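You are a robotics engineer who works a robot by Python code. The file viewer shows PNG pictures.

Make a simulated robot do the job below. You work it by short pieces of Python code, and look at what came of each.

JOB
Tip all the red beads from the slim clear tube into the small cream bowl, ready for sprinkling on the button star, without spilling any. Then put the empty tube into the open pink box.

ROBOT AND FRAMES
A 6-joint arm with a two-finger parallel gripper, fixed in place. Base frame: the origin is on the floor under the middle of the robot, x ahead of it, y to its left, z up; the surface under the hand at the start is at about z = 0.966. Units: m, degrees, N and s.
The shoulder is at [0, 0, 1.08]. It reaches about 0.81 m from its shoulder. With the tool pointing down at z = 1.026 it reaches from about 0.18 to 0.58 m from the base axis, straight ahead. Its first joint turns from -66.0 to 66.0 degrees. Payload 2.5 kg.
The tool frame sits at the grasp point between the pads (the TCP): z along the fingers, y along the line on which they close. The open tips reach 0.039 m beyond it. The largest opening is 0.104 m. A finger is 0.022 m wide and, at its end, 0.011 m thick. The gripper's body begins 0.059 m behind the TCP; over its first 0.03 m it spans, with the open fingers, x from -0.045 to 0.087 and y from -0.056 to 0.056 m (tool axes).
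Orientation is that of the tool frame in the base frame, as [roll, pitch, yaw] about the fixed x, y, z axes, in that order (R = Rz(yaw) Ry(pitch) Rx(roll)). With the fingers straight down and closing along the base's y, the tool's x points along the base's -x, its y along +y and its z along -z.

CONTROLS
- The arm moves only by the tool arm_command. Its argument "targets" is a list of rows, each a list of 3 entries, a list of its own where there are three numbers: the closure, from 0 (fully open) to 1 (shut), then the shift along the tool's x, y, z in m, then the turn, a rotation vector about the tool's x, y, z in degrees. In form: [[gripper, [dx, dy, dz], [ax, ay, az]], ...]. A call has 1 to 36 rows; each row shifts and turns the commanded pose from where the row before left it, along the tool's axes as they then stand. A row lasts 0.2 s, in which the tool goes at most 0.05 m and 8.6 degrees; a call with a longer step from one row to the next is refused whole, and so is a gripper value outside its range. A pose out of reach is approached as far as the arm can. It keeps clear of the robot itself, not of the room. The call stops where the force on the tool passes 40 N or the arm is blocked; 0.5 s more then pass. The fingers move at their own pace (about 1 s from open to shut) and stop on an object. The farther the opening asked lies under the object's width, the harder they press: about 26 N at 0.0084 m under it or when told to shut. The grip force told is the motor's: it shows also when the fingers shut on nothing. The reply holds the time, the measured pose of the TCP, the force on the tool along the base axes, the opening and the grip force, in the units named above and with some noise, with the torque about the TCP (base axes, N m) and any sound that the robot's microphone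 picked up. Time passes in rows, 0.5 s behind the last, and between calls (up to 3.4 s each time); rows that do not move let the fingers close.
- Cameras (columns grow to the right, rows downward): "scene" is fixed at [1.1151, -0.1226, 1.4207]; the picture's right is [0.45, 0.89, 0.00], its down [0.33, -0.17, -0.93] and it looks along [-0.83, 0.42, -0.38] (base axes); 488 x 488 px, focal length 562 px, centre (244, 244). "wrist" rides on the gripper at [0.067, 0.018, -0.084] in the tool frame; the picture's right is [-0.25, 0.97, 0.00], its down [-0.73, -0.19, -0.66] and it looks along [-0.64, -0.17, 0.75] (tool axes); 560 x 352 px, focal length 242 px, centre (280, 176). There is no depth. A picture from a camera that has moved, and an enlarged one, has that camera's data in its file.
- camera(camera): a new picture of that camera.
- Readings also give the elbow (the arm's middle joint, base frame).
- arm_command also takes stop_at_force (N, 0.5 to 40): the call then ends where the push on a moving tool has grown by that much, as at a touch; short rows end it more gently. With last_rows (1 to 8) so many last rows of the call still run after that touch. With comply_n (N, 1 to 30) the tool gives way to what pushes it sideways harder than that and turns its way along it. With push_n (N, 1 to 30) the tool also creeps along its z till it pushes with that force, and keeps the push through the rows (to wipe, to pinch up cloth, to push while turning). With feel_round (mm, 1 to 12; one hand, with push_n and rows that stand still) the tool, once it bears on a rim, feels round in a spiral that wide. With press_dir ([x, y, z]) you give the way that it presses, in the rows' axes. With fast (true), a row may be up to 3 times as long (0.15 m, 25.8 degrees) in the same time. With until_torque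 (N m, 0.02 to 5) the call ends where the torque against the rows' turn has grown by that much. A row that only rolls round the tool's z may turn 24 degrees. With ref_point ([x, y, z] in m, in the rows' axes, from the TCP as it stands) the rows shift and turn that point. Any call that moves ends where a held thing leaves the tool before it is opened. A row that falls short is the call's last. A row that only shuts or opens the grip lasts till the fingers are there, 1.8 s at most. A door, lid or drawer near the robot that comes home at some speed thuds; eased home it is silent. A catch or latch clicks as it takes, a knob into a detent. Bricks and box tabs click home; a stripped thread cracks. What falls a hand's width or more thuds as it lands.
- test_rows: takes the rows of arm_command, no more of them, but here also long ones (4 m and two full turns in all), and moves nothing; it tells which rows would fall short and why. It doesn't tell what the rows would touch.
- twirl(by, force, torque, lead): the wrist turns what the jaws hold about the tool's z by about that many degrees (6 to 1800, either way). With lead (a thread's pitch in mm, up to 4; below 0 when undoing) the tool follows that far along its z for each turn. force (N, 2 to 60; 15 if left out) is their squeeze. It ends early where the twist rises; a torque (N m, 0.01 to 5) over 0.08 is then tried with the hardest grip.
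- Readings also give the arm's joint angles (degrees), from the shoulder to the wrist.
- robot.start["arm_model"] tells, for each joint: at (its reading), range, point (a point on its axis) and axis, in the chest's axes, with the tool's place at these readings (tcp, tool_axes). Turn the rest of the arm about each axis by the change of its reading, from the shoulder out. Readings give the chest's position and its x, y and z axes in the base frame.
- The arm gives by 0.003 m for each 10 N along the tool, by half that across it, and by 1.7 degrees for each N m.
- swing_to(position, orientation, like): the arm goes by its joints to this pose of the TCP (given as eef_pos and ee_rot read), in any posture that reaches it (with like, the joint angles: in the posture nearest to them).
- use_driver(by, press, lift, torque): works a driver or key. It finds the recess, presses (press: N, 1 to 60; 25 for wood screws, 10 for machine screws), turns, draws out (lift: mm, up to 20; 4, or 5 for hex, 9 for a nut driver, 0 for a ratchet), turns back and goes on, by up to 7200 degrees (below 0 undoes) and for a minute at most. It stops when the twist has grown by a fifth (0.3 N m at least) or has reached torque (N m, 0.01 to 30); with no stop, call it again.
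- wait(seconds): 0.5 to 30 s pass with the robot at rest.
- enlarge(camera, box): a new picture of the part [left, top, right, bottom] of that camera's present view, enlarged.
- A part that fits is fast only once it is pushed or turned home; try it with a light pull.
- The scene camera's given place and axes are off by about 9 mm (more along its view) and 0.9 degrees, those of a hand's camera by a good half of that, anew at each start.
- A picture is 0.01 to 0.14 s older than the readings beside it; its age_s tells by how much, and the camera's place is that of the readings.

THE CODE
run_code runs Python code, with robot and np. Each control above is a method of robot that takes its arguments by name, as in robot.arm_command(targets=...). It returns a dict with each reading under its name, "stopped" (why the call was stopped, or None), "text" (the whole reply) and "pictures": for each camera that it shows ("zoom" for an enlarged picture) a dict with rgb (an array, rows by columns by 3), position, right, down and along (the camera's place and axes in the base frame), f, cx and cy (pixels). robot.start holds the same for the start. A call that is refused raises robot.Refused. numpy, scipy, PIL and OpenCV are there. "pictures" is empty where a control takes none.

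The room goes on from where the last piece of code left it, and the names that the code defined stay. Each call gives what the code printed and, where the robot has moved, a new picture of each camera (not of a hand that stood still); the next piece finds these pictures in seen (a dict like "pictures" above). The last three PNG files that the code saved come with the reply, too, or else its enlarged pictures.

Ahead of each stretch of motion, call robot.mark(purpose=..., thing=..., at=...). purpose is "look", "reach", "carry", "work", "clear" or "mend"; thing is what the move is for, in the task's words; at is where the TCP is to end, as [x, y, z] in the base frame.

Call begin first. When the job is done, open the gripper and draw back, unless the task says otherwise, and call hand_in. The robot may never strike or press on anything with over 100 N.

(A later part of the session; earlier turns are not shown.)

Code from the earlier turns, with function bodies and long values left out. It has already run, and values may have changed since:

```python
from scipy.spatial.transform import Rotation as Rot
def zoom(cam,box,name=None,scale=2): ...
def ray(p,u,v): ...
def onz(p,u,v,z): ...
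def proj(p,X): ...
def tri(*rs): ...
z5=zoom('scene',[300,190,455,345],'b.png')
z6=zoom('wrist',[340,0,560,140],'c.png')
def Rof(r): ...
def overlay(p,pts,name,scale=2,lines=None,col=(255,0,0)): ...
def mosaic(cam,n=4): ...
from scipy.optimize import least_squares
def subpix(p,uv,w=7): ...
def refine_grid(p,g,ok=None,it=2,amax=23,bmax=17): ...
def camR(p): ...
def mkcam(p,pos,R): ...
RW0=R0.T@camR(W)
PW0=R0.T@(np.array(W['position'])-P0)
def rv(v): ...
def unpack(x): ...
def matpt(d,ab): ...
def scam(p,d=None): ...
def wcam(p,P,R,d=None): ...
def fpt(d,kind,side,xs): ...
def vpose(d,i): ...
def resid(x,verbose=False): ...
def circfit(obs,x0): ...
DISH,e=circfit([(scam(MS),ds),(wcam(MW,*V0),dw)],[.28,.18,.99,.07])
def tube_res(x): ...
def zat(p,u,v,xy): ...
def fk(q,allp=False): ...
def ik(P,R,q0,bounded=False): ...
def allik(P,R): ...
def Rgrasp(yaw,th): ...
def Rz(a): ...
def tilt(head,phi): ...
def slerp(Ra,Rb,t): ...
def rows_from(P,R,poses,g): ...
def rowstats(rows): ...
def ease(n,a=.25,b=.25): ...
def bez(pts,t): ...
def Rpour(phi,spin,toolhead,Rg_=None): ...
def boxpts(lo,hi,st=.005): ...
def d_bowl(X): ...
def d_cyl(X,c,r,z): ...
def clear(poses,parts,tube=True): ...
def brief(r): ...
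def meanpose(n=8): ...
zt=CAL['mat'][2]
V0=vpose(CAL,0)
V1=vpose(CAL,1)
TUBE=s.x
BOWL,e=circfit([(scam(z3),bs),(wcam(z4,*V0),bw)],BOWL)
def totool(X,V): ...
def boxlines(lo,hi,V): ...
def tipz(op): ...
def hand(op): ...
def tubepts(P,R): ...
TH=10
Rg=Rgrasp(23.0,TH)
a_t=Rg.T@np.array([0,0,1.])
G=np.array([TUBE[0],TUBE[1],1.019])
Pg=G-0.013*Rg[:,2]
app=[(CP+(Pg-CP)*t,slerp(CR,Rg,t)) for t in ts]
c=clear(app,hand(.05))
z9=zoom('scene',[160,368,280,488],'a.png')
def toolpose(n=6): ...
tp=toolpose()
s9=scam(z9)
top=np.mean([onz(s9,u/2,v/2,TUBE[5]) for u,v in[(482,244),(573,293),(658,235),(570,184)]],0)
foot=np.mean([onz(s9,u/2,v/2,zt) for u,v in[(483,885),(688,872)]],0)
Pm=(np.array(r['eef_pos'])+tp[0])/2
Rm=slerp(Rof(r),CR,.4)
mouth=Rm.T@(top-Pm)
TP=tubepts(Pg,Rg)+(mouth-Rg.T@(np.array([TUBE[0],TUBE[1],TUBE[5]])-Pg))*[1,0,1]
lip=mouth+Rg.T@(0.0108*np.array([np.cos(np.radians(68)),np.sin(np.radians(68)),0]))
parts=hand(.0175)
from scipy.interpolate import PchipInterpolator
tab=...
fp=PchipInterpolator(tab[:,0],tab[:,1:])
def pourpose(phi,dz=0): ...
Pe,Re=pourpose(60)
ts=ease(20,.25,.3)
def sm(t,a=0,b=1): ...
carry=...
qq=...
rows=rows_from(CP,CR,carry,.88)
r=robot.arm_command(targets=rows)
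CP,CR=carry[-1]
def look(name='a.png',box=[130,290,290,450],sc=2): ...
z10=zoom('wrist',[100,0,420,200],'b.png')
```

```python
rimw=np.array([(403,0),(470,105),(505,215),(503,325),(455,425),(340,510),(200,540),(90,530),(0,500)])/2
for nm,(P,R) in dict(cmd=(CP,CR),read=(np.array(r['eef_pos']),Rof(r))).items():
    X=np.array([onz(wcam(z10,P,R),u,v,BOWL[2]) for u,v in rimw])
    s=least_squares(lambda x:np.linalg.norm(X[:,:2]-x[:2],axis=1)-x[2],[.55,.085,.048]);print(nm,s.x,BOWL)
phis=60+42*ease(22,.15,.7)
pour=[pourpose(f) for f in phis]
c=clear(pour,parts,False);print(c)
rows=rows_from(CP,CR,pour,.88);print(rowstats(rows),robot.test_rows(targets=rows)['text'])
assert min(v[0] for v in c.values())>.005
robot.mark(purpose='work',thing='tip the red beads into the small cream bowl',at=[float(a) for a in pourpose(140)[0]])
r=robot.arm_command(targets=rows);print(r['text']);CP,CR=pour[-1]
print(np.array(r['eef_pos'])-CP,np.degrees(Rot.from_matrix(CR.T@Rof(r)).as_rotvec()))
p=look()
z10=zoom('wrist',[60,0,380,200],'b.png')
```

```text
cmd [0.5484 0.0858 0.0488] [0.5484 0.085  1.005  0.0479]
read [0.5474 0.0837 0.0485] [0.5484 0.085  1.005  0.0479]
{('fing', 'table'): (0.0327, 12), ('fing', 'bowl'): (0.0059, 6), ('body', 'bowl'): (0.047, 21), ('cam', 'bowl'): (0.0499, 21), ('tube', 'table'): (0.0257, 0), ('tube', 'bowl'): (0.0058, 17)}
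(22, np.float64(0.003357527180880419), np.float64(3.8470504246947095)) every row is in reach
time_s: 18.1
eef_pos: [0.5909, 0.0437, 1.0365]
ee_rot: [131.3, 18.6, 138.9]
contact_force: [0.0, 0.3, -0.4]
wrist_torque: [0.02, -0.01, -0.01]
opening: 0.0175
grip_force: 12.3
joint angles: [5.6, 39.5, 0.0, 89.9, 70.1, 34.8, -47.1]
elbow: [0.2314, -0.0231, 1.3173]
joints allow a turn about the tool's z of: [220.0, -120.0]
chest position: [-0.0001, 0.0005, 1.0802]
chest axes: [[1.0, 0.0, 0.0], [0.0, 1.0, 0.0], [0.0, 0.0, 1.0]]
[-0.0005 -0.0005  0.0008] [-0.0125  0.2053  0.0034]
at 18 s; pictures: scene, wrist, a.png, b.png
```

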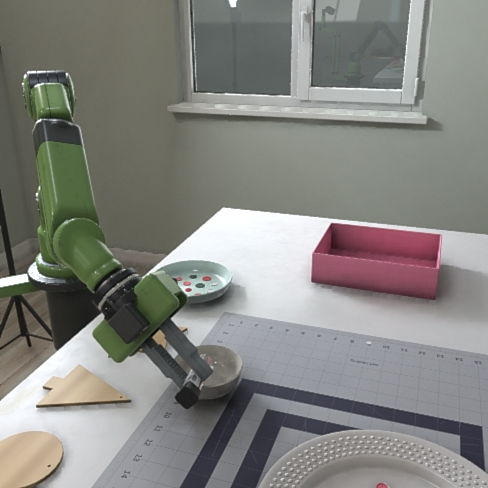

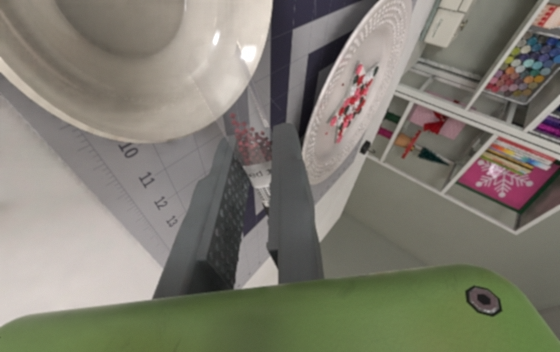

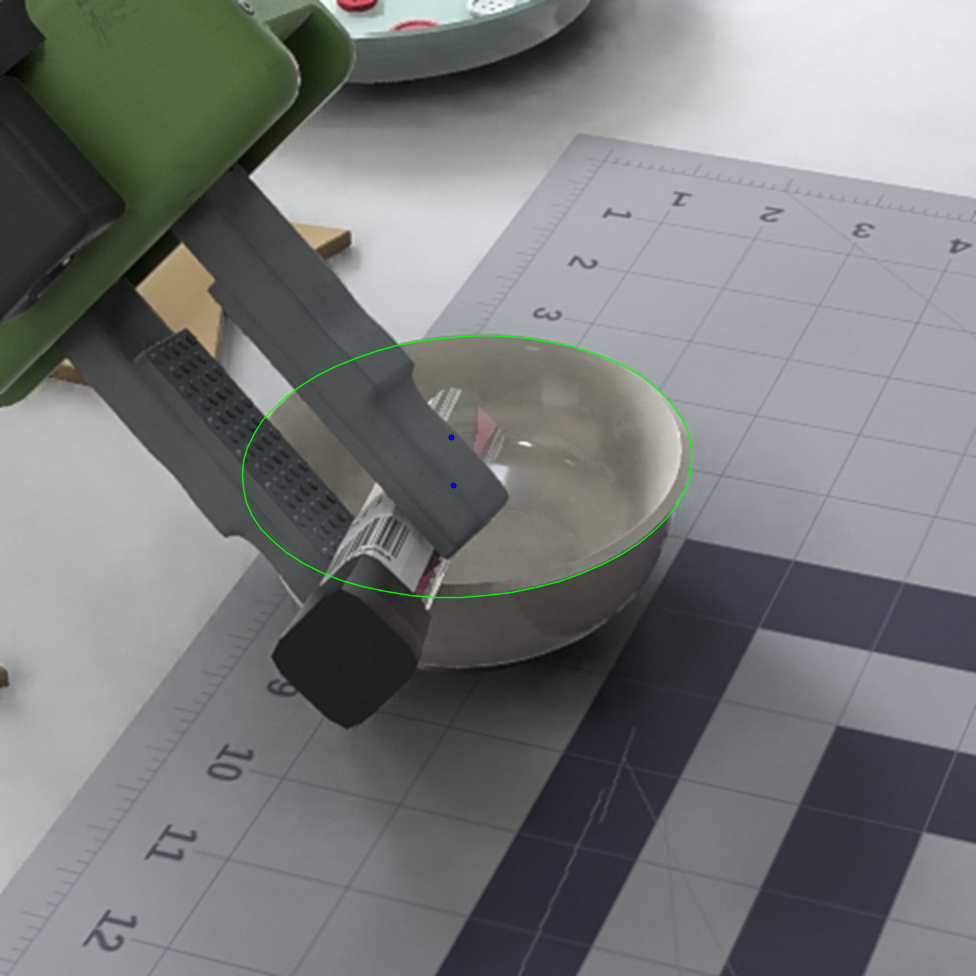

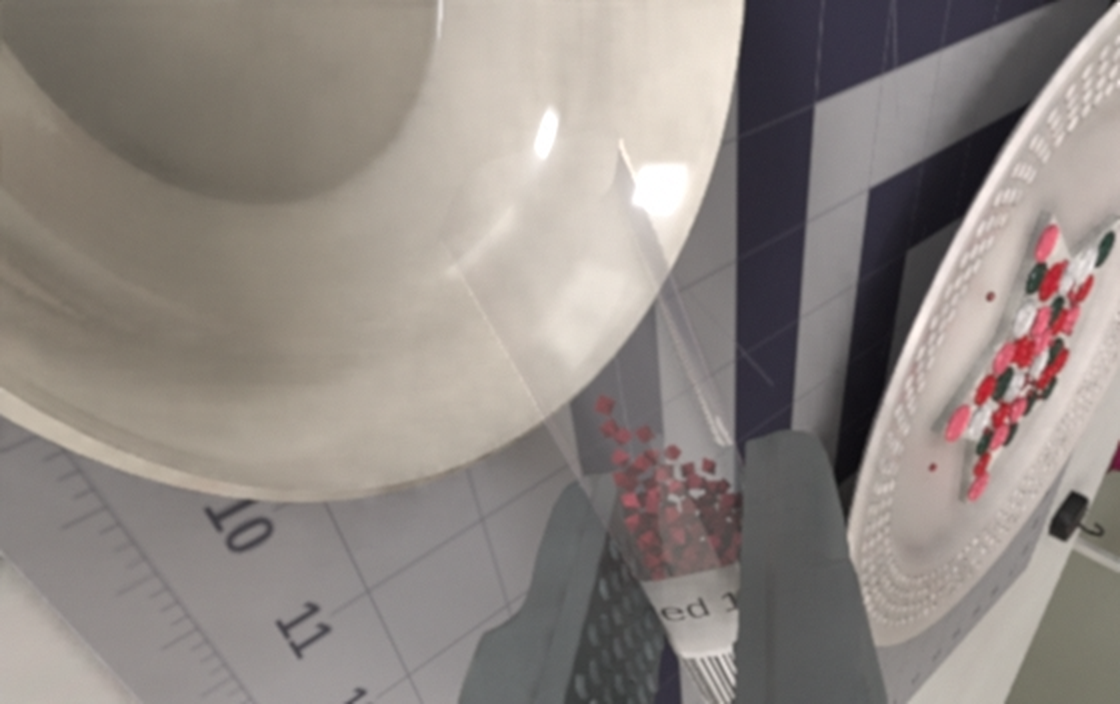

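```python
def dopour(a,b,n,ea=.1,eb=.1):
    global r,CP,CR
    pour=[pourpose(f) for f in a+(b-a)*ease(n,ea,eb)]
    c=clear(pour,parts,False);print(c)
    assert min(v[0] for v in c.values())>.005
    rows=rows_from(CP,CR,pour,.88)
    r=robot.arm_command(targets=rows);print(r['text']);CP,CR=pour[-1]
    print(np.array(r['eef_pos'])-CP,np.degrees(Rot.from_matrix(CR.T@Rof(r)).as_rotvec()))
dopour(102,118,24)
p=zoom('scene',[130,290,290,450],'a.png')
z10=zoom('wrist',[60,0,380,200],'b.png')
```

```text
{('fing', 'table'): (0.0341, 0), ('fing', 'bowl'): (0.0098, 1), ('body', 'bowl'): (0.0427, 23), ('cam', 'bowl'): (0.0358, 23), ('tube', 'table'): (0.0285, 23), ('tube', 'bowl'): (0.0058, 0)}
time_s: 23.5
eef_pos: [0.5887, 0.057, 1.0424]
ee_rot: [128.9, 34.6, 147.5]
contact_force: [0.5, -0.1, 0.0]
wrist_torque: [0.0, 0.01, 0.03]
opening: 0.0175
grip_force: 12.2
joint angles: [5.2, 38.8, 0.0, 95.9, 91.8, 37.7, -86.8]
elbow: [0.227, -0.0219, 1.3195]
joints allow a turn about the tool's z of: [260.0, -80.0]
chest position: [-0.0001, 0.0005, 1.0802]
chest axes: [[1.0, 0.0, 0.0], [0.0, 1.0, 0.0], [0.0, 0.0, 1.0]]
[0.0009 0.0004 0.0008] [ 0.1705  0.0172 -0.0454]
at 24 s; pictures: scene, wrist, a.png, b.png
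```

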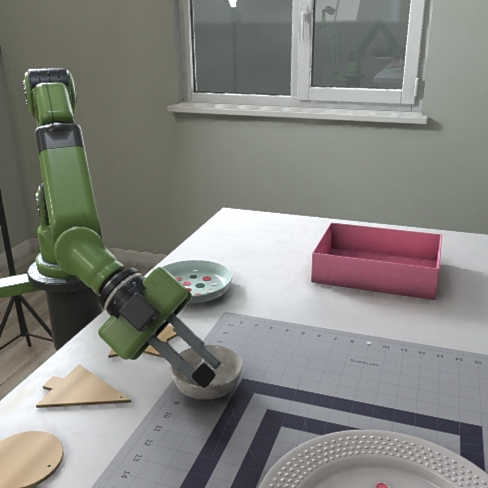

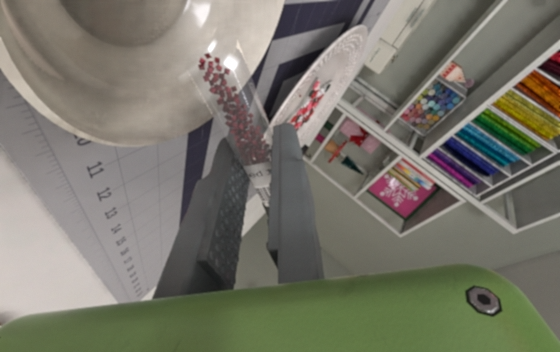

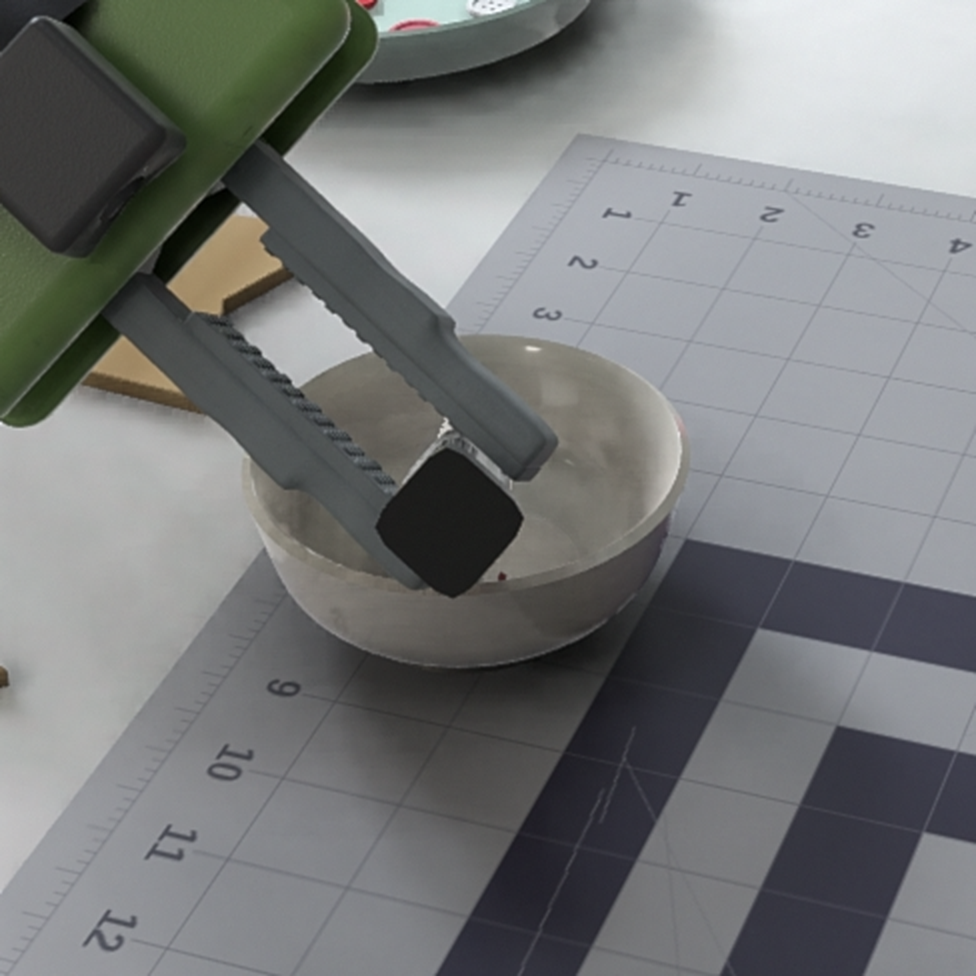

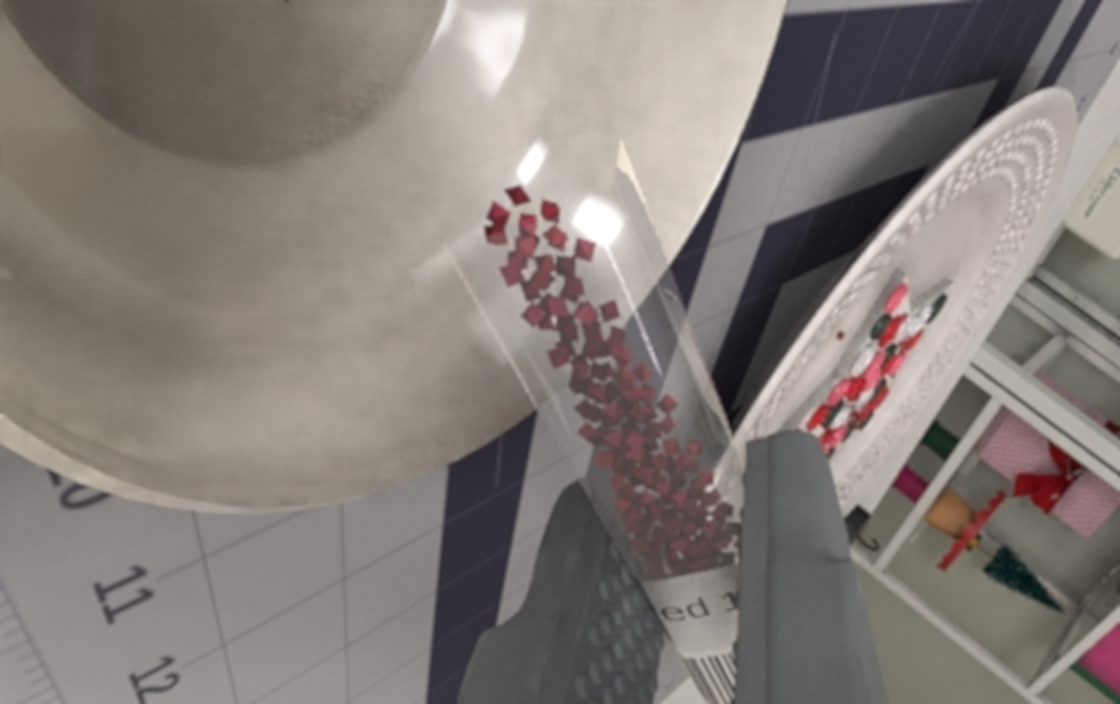

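```python
dopour(118,134,28)
p=zoom('scene',[130,290,290,450],'a.png')
z10=zoom('wrist',[60,0,380,200],'b.png')
```

```text
{('fing', 'table'): (0.0412, 0), ('fing', 'bowl'): (0.0106, 0), ('body', 'bowl'): (0.0414, 26), ('cam', 'table'): (0.0363, 27), ('cam', 'bowl'): (0.0316, 27), ('tube', 'table'): (0.0284, 3), ('tube', 'bowl'): (0.0101, 0)}
time_s: 29.9
eef_pos: [0.5761, 0.0662, 1.0505]
ee_rot: [124.7, 50.5, 151.0]
contact_force: [0.1, -0.9, -0.4]
wrist_torque: [-0.04, 0.02, -0.02]
opening: 0.0175
grip_force: 11.8
joint angles: [5.4, 38.3, 0.0, 103.6, 108.4, 49.5, -124.4]
elbow: [0.2246, -0.0206, 1.3223]
joints allow a turn about the tool's z of: [290.0, -40.0]
chest position: [-0.0001, 0.0005, 1.0802]
chest axes: [[1.0, 0.0, 0.0], [0.0, 1.0, 0.0], [0.0, 0.0, 1.0]]
[0.0007 0.0003 0.0005] [-0.0184 -0.2187 -0.0509]
at 31 s; pictures: scene, wrist, a.png, b.png
```

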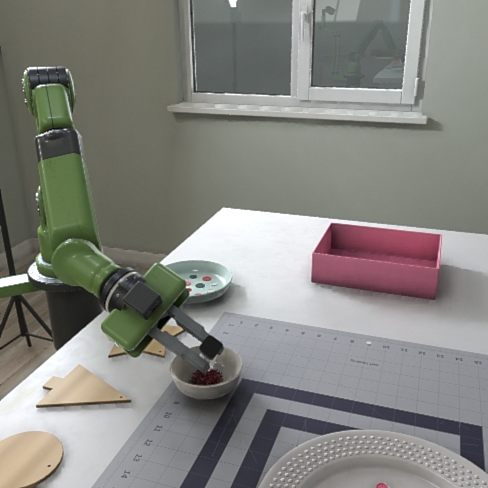

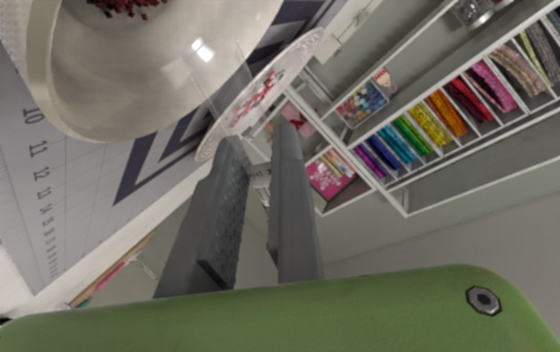

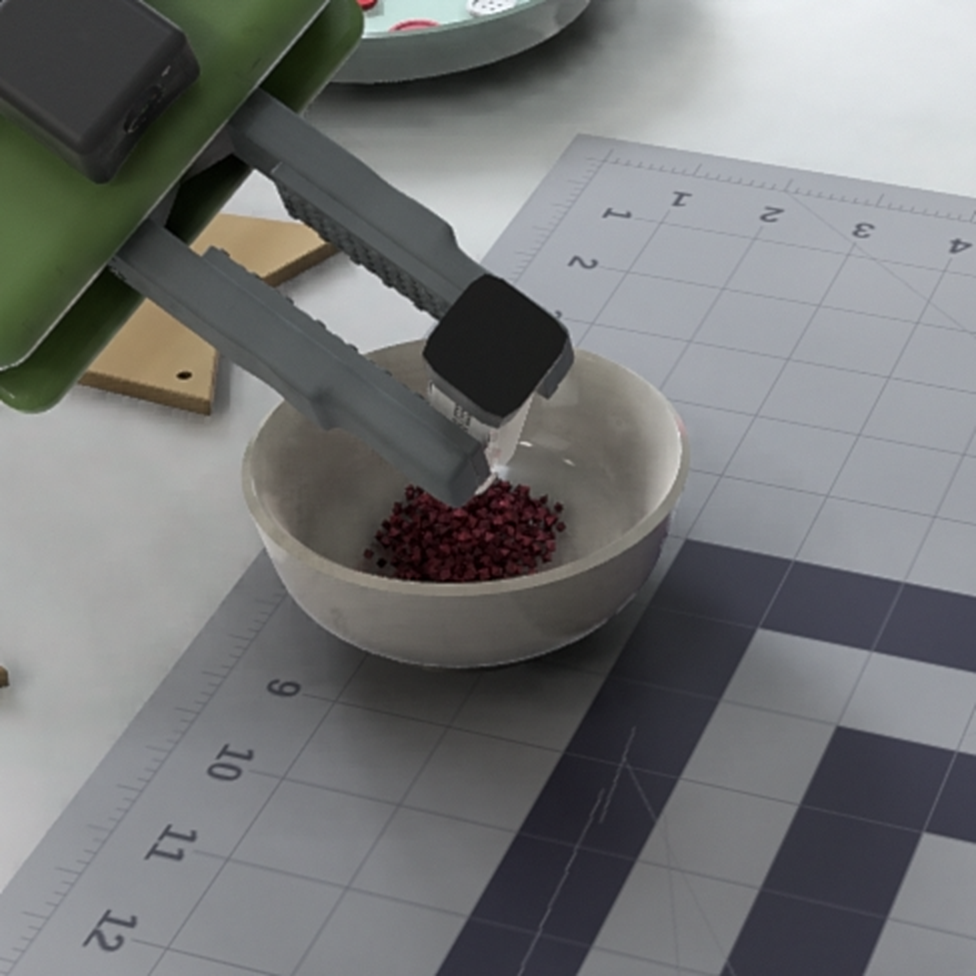

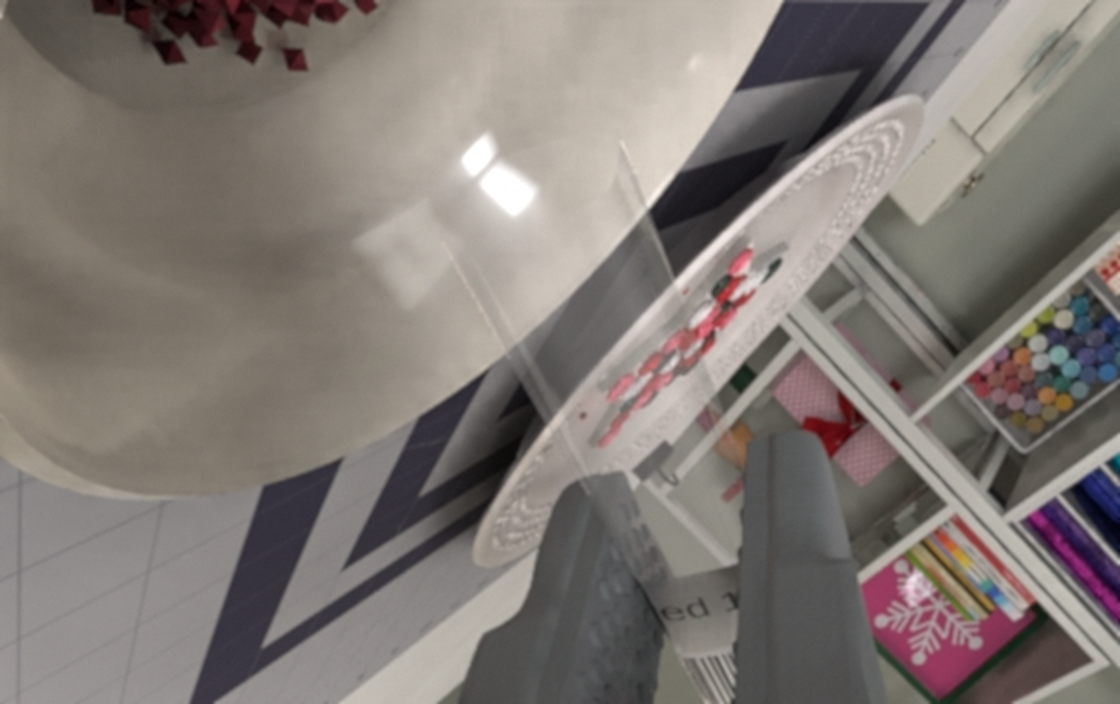

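```python
h0=zoom('scene',[165,330,250,415],'a.png')
dopour(134,148,8,.25,.25)
h1=zoom('scene',[165,320,255,410],'b.png')
z10=zoom('wrist',[60,0,380,200],'c.png')
```

```text
{('fing', 'bowl'): (0.0183, 0), ('body', 'bowl'): (0.041, 7), ('cam', 'table'): (0.02, 7), ('cam', 'bowl'): (0.0311, 3), ('tube', 'table'): (0.029, 0), ('tube', 'bowl'): (0.0214, 0)}
time_s: 32.6
eef_pos: [0.5614, 0.0715, 1.0562]
ee_rot: [118.6, 64.1, 149.1]
contact_force: [0.9, 0.7, 0.0]
wrist_torque: [-0.01, 0.02, 0.01]
opening: 0.0175
grip_force: 12.7
joint angles: [5.8, 39.3, 0.0, 109.8, 114.1, 64.8, -151.5]
elbow: [0.2276, -0.0222, 1.3195]
joints allow a turn about the tool's z of: [320.0, -20.0]
chest position: [-0.0001, 0.0005, 1.0802]
chest axes: [[1.0, 0.0, 0.0], [0.0, 1.0, 0.0], [0.0, 0.0, 1.0]]
[0.0002 0.0002 0.0001] [-0.0125 -0.0935 -0.1404]
at 33 s; pictures: scene, wrist, a.png, b.png, c.png
```

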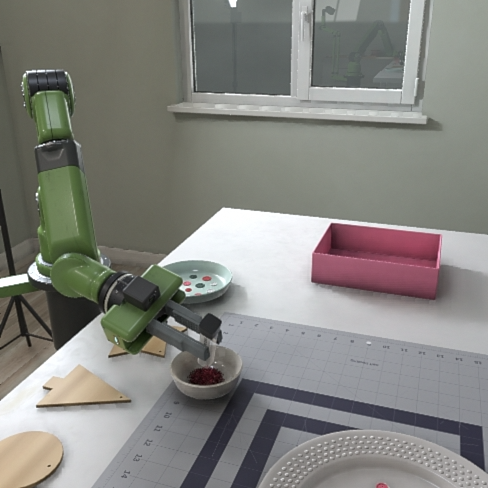

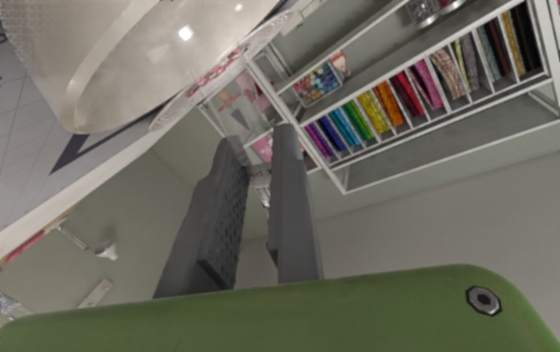

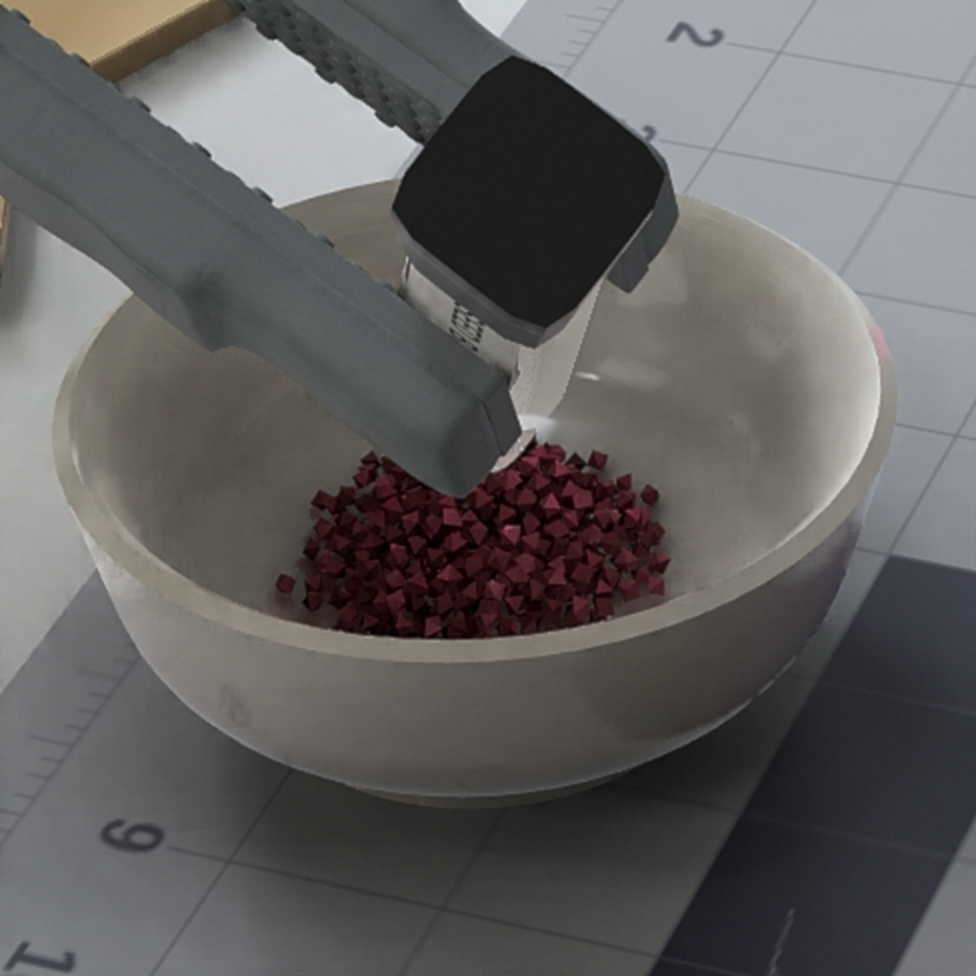

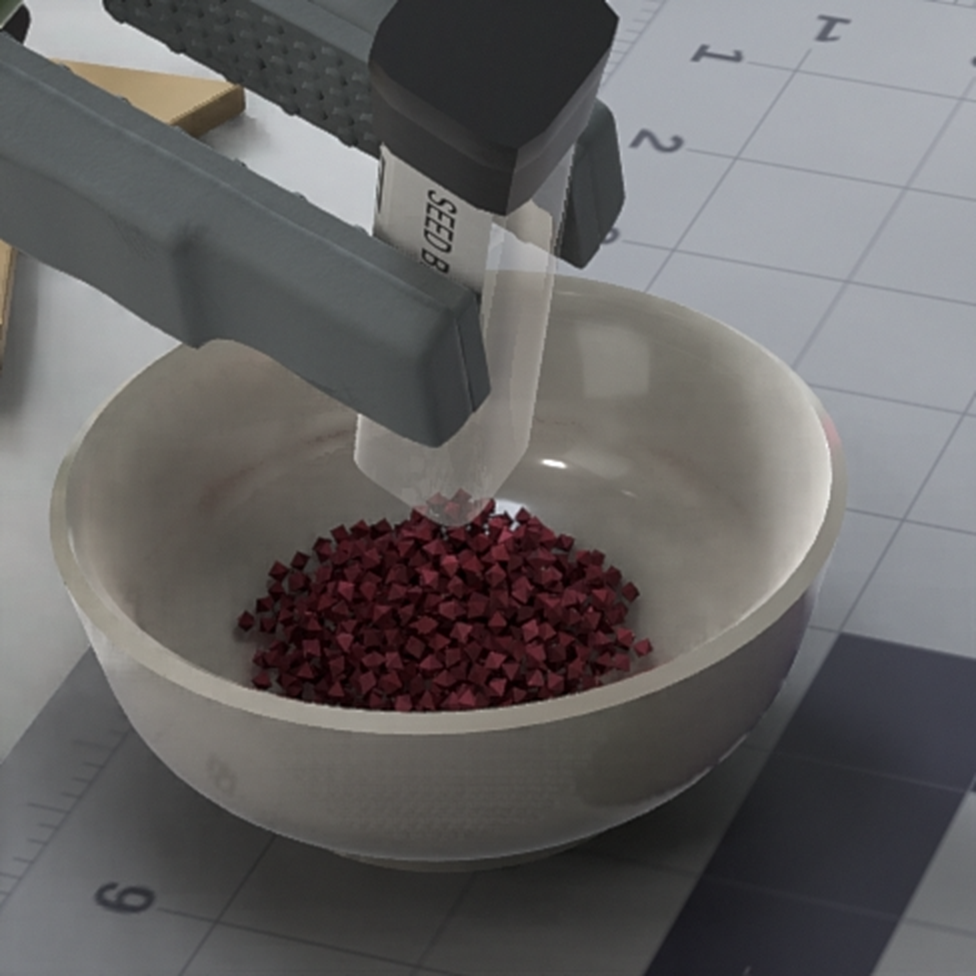

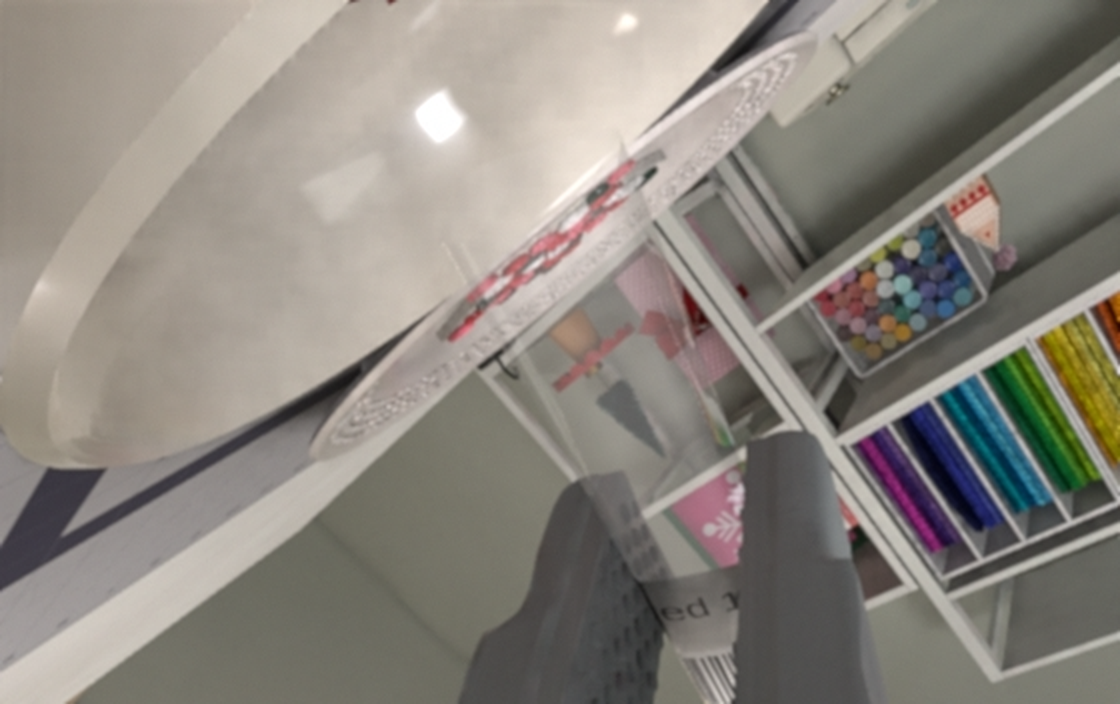

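```python
zb=tri(ray(scam(z5),873/2,497/2),ray(wcam(z6,*V0),912/2,686/2))[0][2]
BOX=np.array([onz(scam(z5),u/2,v/2,zb) for u,v in[(79,396),(873,497),(895,281),(197,206)]]);print(BOX,BOX.mean(0))
print('floor at far-left corner',zat(scam(z5),193/2,367/2,BOX[3,:2]+np.array([.002,0])),'outer bottom',zat(scam(z5),71/2,582/2,BOX[0,:2]))
e1=(BOX[1]-BOX[0]);e1/=np.linalg.norm(e1);e2=(BOX[3]-BOX[0]);e2/=np.linalg.norm(e2)
L1=np.linalg.norm(BOX[1]-BOX[0]);L2=np.linalg.norm(BOX[3]-BOX[0])
def d_box(X):
    u=(X-BOX[0])@e1;v=(X-BOX[0])@e2
    du=np.abs(u-L1/2)-L1/2;dv=np.abs(v-L2/2)-L2/2
    sd=np.abs(np.hypot(np.clip(du,0,None),np.clip(dv,0,None))+np.minimum(np.maximum(du,dv),0))
    return np.hypot(sd,np.clip(X[:,2]-zb,0,None)).min()
mid=mouth-a_t*0.0517
qn=np.array(r['joint angles'])
def plan(h,u,n=28,zc=1.0):
    Rf=Rz(h-23)@tilt(23,90)@Rg
    C=BOX[0]+e1*u+e2*L2/2;C[2]=zc
    Pf=C-Rf@mid
    ts=ease(n,.2,.25)
    return [(bez([CP,CP+[0,0,.10],(CP+Pf)/2+[.03,.02,.10],Pf+[0,0,.13],Pf+[0,0,.08],Pf],t),slerp(CR,Rf,sm(t,-.02,.95))) for t in ts]
for h,u in[(134,.065),(170,.08),(200,.09),(224,.095)]:
    ps_=plan(h,u);qq=qn.copy();print(h,np.degrees(np.linalg.norm(Rot.from_matrix(CR.T@ps_[-1][1]).as_rotvec())).round(),np.hypot(*ps_[-1][0][:2]))
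    for i,(p,R) in enumerate(ps_):
        qq,e=ik(p,R,qq)
        if i%3==0: print('  ',p,qq.round(0),round(e,3))
    qq,e=ik(p-[0,0,.02],R,qq);print('  low',qq.round(0),round(e,3))
```

```text
[[0.341  0.3794 1.0262]
 [0.4963 0.5309 1.0262]
 [0.3809 0.6508 1.0262]
 [0.2261 0.4985 1.0262]] [0.3611 0.5149 1.0262]
floor at far-left corner [0.2283 0.4987 0.9697] outer bottom [0.3409 0.3793 0.9667]
134 88.0 0.5860974432275657
   [0.5612 0.0714 1.059 ] [   6.   39.    0.  110.  114.   64. -151.] 0.0
   [0.555  0.0865 1.0911] [   3.   33.    0.  111.  117.   55. -143.] 0.0
   [0.5267 0.1492 1.1198] [ -10.   23.    0.  114.  137.   33. -136.] 0.0
   [0.4818 0.2376 1.1309] [ -29.   19.    0.  108.  247.   10. -216.] 0.0
   [0.4311 0.328  1.1299] [ -46.   24.    0.   90.  308.   41. -275.] 0.0
   [0.3849 0.4035 1.119 ] [ -55.   37.    0.   64.  313.   74. -285.] 0.0
   [0.3513 0.4545 1.0978] [ -58.   55.    0.   31.  308.  108. -297.] 0.0
   [0.334  0.4791 1.0655] [ -59.   67.    0.   11.  304.  126. -303.] 0.049
   [0.3301 0.4842 1.0296] [ -59.   70.    0.   11.  307.  124. -300.] 0.042
   [0.33   0.4843 1.0135] [ -59.   72.    0.   11.  308.  123. -299.] 0.028
  low [ -59.   74.    0.   11.  309.  121. -297.] 0.013
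170 72.0 0.600780263204454
   [0.5612 0.0714 1.059 ] [   6.   39.    0.  110.  114.   64. -151.] 0.0
   [0.5554 0.0869 1.0911] [   3.   33.    0.  110.  116.   56. -143.] 0.0
   [0.5286 0.1511 1.1198] [  -8.   24.    0.  112.  126.   34. -132.] 0.0
   [0.486  0.2416 1.1309] [ -26.   19.    0.  107.  152.    3. -129.] 0.0
   [0.4376 0.3343 1.1299] [ -42.   24.    0.   91.  159.  -31. -107.] 0.0
   [0.3934 0.4118 1.119 ] [-52.  35.   0.  68. 177. -63. -97.] 0.0
   [0.3612 0.4641 1.0978] [-57.  50.   0.  40. 193. -92. -86.] 0.0
   [0.3445 0.4894 1.0655] [ -58.   67.    0.   11.  210. -118.  -74.] 0.019
   [0.3409 0.4947 1.0296] [ -59.   70.    0.   11.  209. -116.  -74.] 0.015
   [0.3408 0.4948 1.0135] [ -59.   72.    0.   11.  209. -115.  -74.] 0.001
  low [ -59.   80.    0.   -3.  213. -123.  -70.] 0.0
200 69.0 0.6105771674749705
   [0.5612 0.0714 1.059 ] [   6.   39.    0.  110.  114.   64. -151.] 0.0
   [0.5556 0.0871 1.0911] [   3.   33.    0.  110.  114.   56. -143.] 0.0
   [0.5299 0.1523 1.1198] [  -7.   24.    0.  111.  118.   37. -130.] 0.0
   [0.4887 0.2443 1.1309] [-23.  20.   0. 106.  98.  10. -89.] 0.0
   [0.442  0.3385 1.1299] [-39.  24.   0.  91. -16.  25.  24.] 0.0
   [0.3991 0.4173 1.119 ] [-49.  34.   0.  70. -26.  55.  23.] 0.0
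   [0.3678 0.4706 1.0978] [-55.  48.   0.  45. -33.  83.  14.] 0.0
   [0.3516 0.4962 1.0655] [-57.  67.   0.  11. -44. 113.  -1.] 0.0
   [0.348  0.5016 1.0296] [-57.  68.   0.  17. -40. 106.   3.] 0.0
   [0.3479 0.5018 1.0135] [-57.  65.   0.  25. -36.  98.   8.] 0.0
  low [-57.  65.   0.  31. -33.  92.  11.] 0.0
224 75.0 0.6154793886787997
   [0.5612 0.0714 1.059 ] [   6.   39.    0.  110.  114.   64. -151.] 0.0
   [0.5558 0.0872 1.0911] [   4.   33.    0.  110.  113.   57. -143.] 0.0
   [0.5305 0.1529 1.1198] [  -6.   25.    0.  110.  113.   39. -130.] 0.0
   [0.4901 0.2457 1.1309] [-21.  21.   0. 105.  90.  18. -93.] 0.0
   [0.4441 0.3406 1.1299] [-36.  24.   0.  91.   5.  25.  -9.] 0.0
   [0.4019 0.4201 1.119 ] [-47.  34.   0.  71. -16.  52.  -1.] 0.0
   [0.3711 0.4738 1.0978] [-53.  47.   0.  46. -25.  80.  -9.] 0.0
   [0.3551 0.4997 1.0655] [-55.  63.   0.  18. -35. 105. -21.] 0.0
   [0.3516 0.5051 1.0296] [-56.  66.   0.  20. -33. 101. -19.] 0.0
   [0.3515 0.5052 1.0135] [-56.  64.   0.  27. -30.  94. -16.] 0.0
  low [-56.  64.   0.  32. -28.  88. -14.] 0.0
at 33 s; pictures: none, as the robot has not moved
```

```python
def plan(h,u,bump,n=26,zc=1.003):
    Rf=Rz(h-23)@tilt(23,90)@Rg
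    C=BOX[0]+e1*u+e2*L2/2;C[2]=zc
    Pf=C-Rf@mid
    ts=ease(n,.2,.3)
    return [(bez([CP,CP+[0,0,.10],(CP+Pf)/2+[.03,.02,.08],Pf+[0,-.03,.10],Pf+[0,0,.075],Pf],t),Rz(bump*np.sin(np.pi*min(t/.85,1))**2)@slerp(CR,Rf,sm(t,-.02,.95))) for t in ts]
carry=plan(224.3,.085,14);qq=qn.copy();Q=[qq]
for i,(p,R) in enumerate(carry):
    qq,e=ik(p,R,qq);Q.append(qq)
    if i%2==1: print('  ',p,qq.round(0),round(e,3))
print('max joint step',np.abs(np.diff(Q,axis=0)).max(0))
print(clear(carry,parts,False))
print({n:min(d_box(pts@R.T+p) for p,R in carry) for n,pts in parts.items()},{n:min(d_cyl(pts@R.T+p,DISH,DISH[3],DISH[2]) for p,R in carry) for n,pts in parts.items()})
rows=rows_from(CP,CR,carry,.88);print(rowstats(rows),robot.test_rows(targets=rows)['text'])
```

```text
[0.5606 0.073  1.0689] [   6.   37.    0.  109.  113.   62. -148.] 0.0
   [0.5535 0.092  1.094 ] [   4.   33.    0.  109.  110.   56. -141.] 0.0
   [0.5343 0.1384 1.1119] [  -1.   28.    0.  107.  101.   48. -129.] 0.0
   [0.5059 0.2002 1.1192] [  -9.   25.    0.  105.   87.   40. -113.] 0.0
   [0.4722 0.2673 1.1196] [-20.  23.   0. 100.  65.  32. -86.] 0.0
   [0.4372 0.3324 1.1154] [-31.  25.   0.  93.  31.  32. -49.] 0.0
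   [0.4047 0.3897 1.1078] [-41.  30.   0.  81.   1.  43. -22.] 0.0
   [0.3778 0.4357 1.0969] [-49.  37.   0.  67. -15.  60. -12.] 0.0
   [0.3588 0.4687 1.0821] [-53.  46.   0.  51. -24.  78. -11.] 0.0
   [0.3483 0.4883 1.0626] [-55.  55.   0.  37. -29.  91. -15.] 0.0
   [0.3448 0.4963 1.0409] [-56.  59.   0.  32. -30.  94. -17.] 0.0
   [0.3444 0.4981 1.0233] [-56.  60.   0.  35. -29.  90. -15.] 0.0
   [0.3444 0.4982 1.0165] [-56.  60.   0.  36. -28.  88. -14.] 0.0
max joint step [ 5.6984  4.6556  0.      8.1132 18.2436  9.0833 18.9813]
{('fing', 'table'): (0.0225, 25), ('fing', 'bowl'): (0.0327, 0), ('body', 'bowl'): (0.0439, 0), ('cam', 'table'): (0.0236, 0), ('cam', 'bowl'): (0.0323, 0), ('tube', 'table'): (0.0232, 25), ('tube', 'bowl'): (0.0275, 0)}
{'fing': np.float64(0.04177391155925124), 'body': np.float64(0.05200450495226076), 'cam': np.float64(0.04568097981653139), 'tube': np.float64(0.03186508017495639)} {'fing': np.float64(0.18516453595942994), 'body': np.float64(0.1612355525986125), 'cam': np.float64(0.10931621279078103), 'tube': np.float64(0.147636222077601)}
(26, np.float64(0.037889617143433946), np.float64(5.792122707507685)) every row is in reach
at 33 s; pictures: scene, wrist
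```

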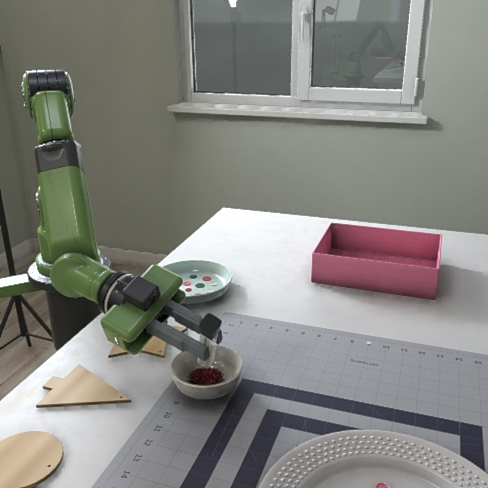

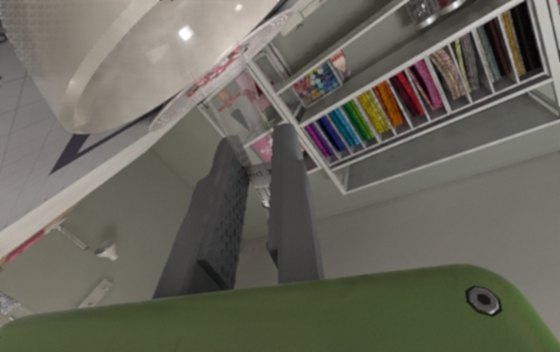

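```python
carry=plan(224.3,.085,14,n=30);rows=rows_from(CP,CR,carry,.88)
robot.mark(purpose='carry',thing='empty tube, into the open pink box',at=[float(a) for a in carry[-1][0]-[0,0,.021]])
r=robot.arm_command(targets=rows);print(r['text']);CP,CR=carry[-1]
print(np.array(r['eef_pos'])-CP,np.degrees(Rot.from_matrix(CR.T@Rof(r)).as_rotvec()))
w3=zoom('wrist',[0,0,560,352],'a.png',3)
s3=zoom('scene',[295,170,455,330],'b.png')
s4=zoom('scene',[120,300,308,488],'c.png')
```

```text
time_s: 39.5
eef_pos: [0.3439, 0.4981, 1.0174]
ee_rot: [-180.0, 10.3, -135.7]
contact_force: [-0.3, 0.0, -0.4]
wrist_torque: [0.03, -0.03, 0.0]
opening: 0.0175
grip_force: 13.2
joint angles: [-56.1, 59.3, 0.0, 37.0, -27.8, 87.5, -13.3]
elbow: [0.166, 0.246, 1.2259]
joints allow a turn about the tool's z of: [180.0, -150.0]
chest position: [-0.0001, 0.0005, 1.0802]
chest axes: [[1.0, 0.0, 0.0], [0.0, 1.0, 0.0], [0.0, 0.0, 1.0]]
[-0.0005 -0.0001  0.0009] [ 0.  -0.3 -0. ]
at 39 s; pictures: scene, wrist, a.png, b.png, c.png
```

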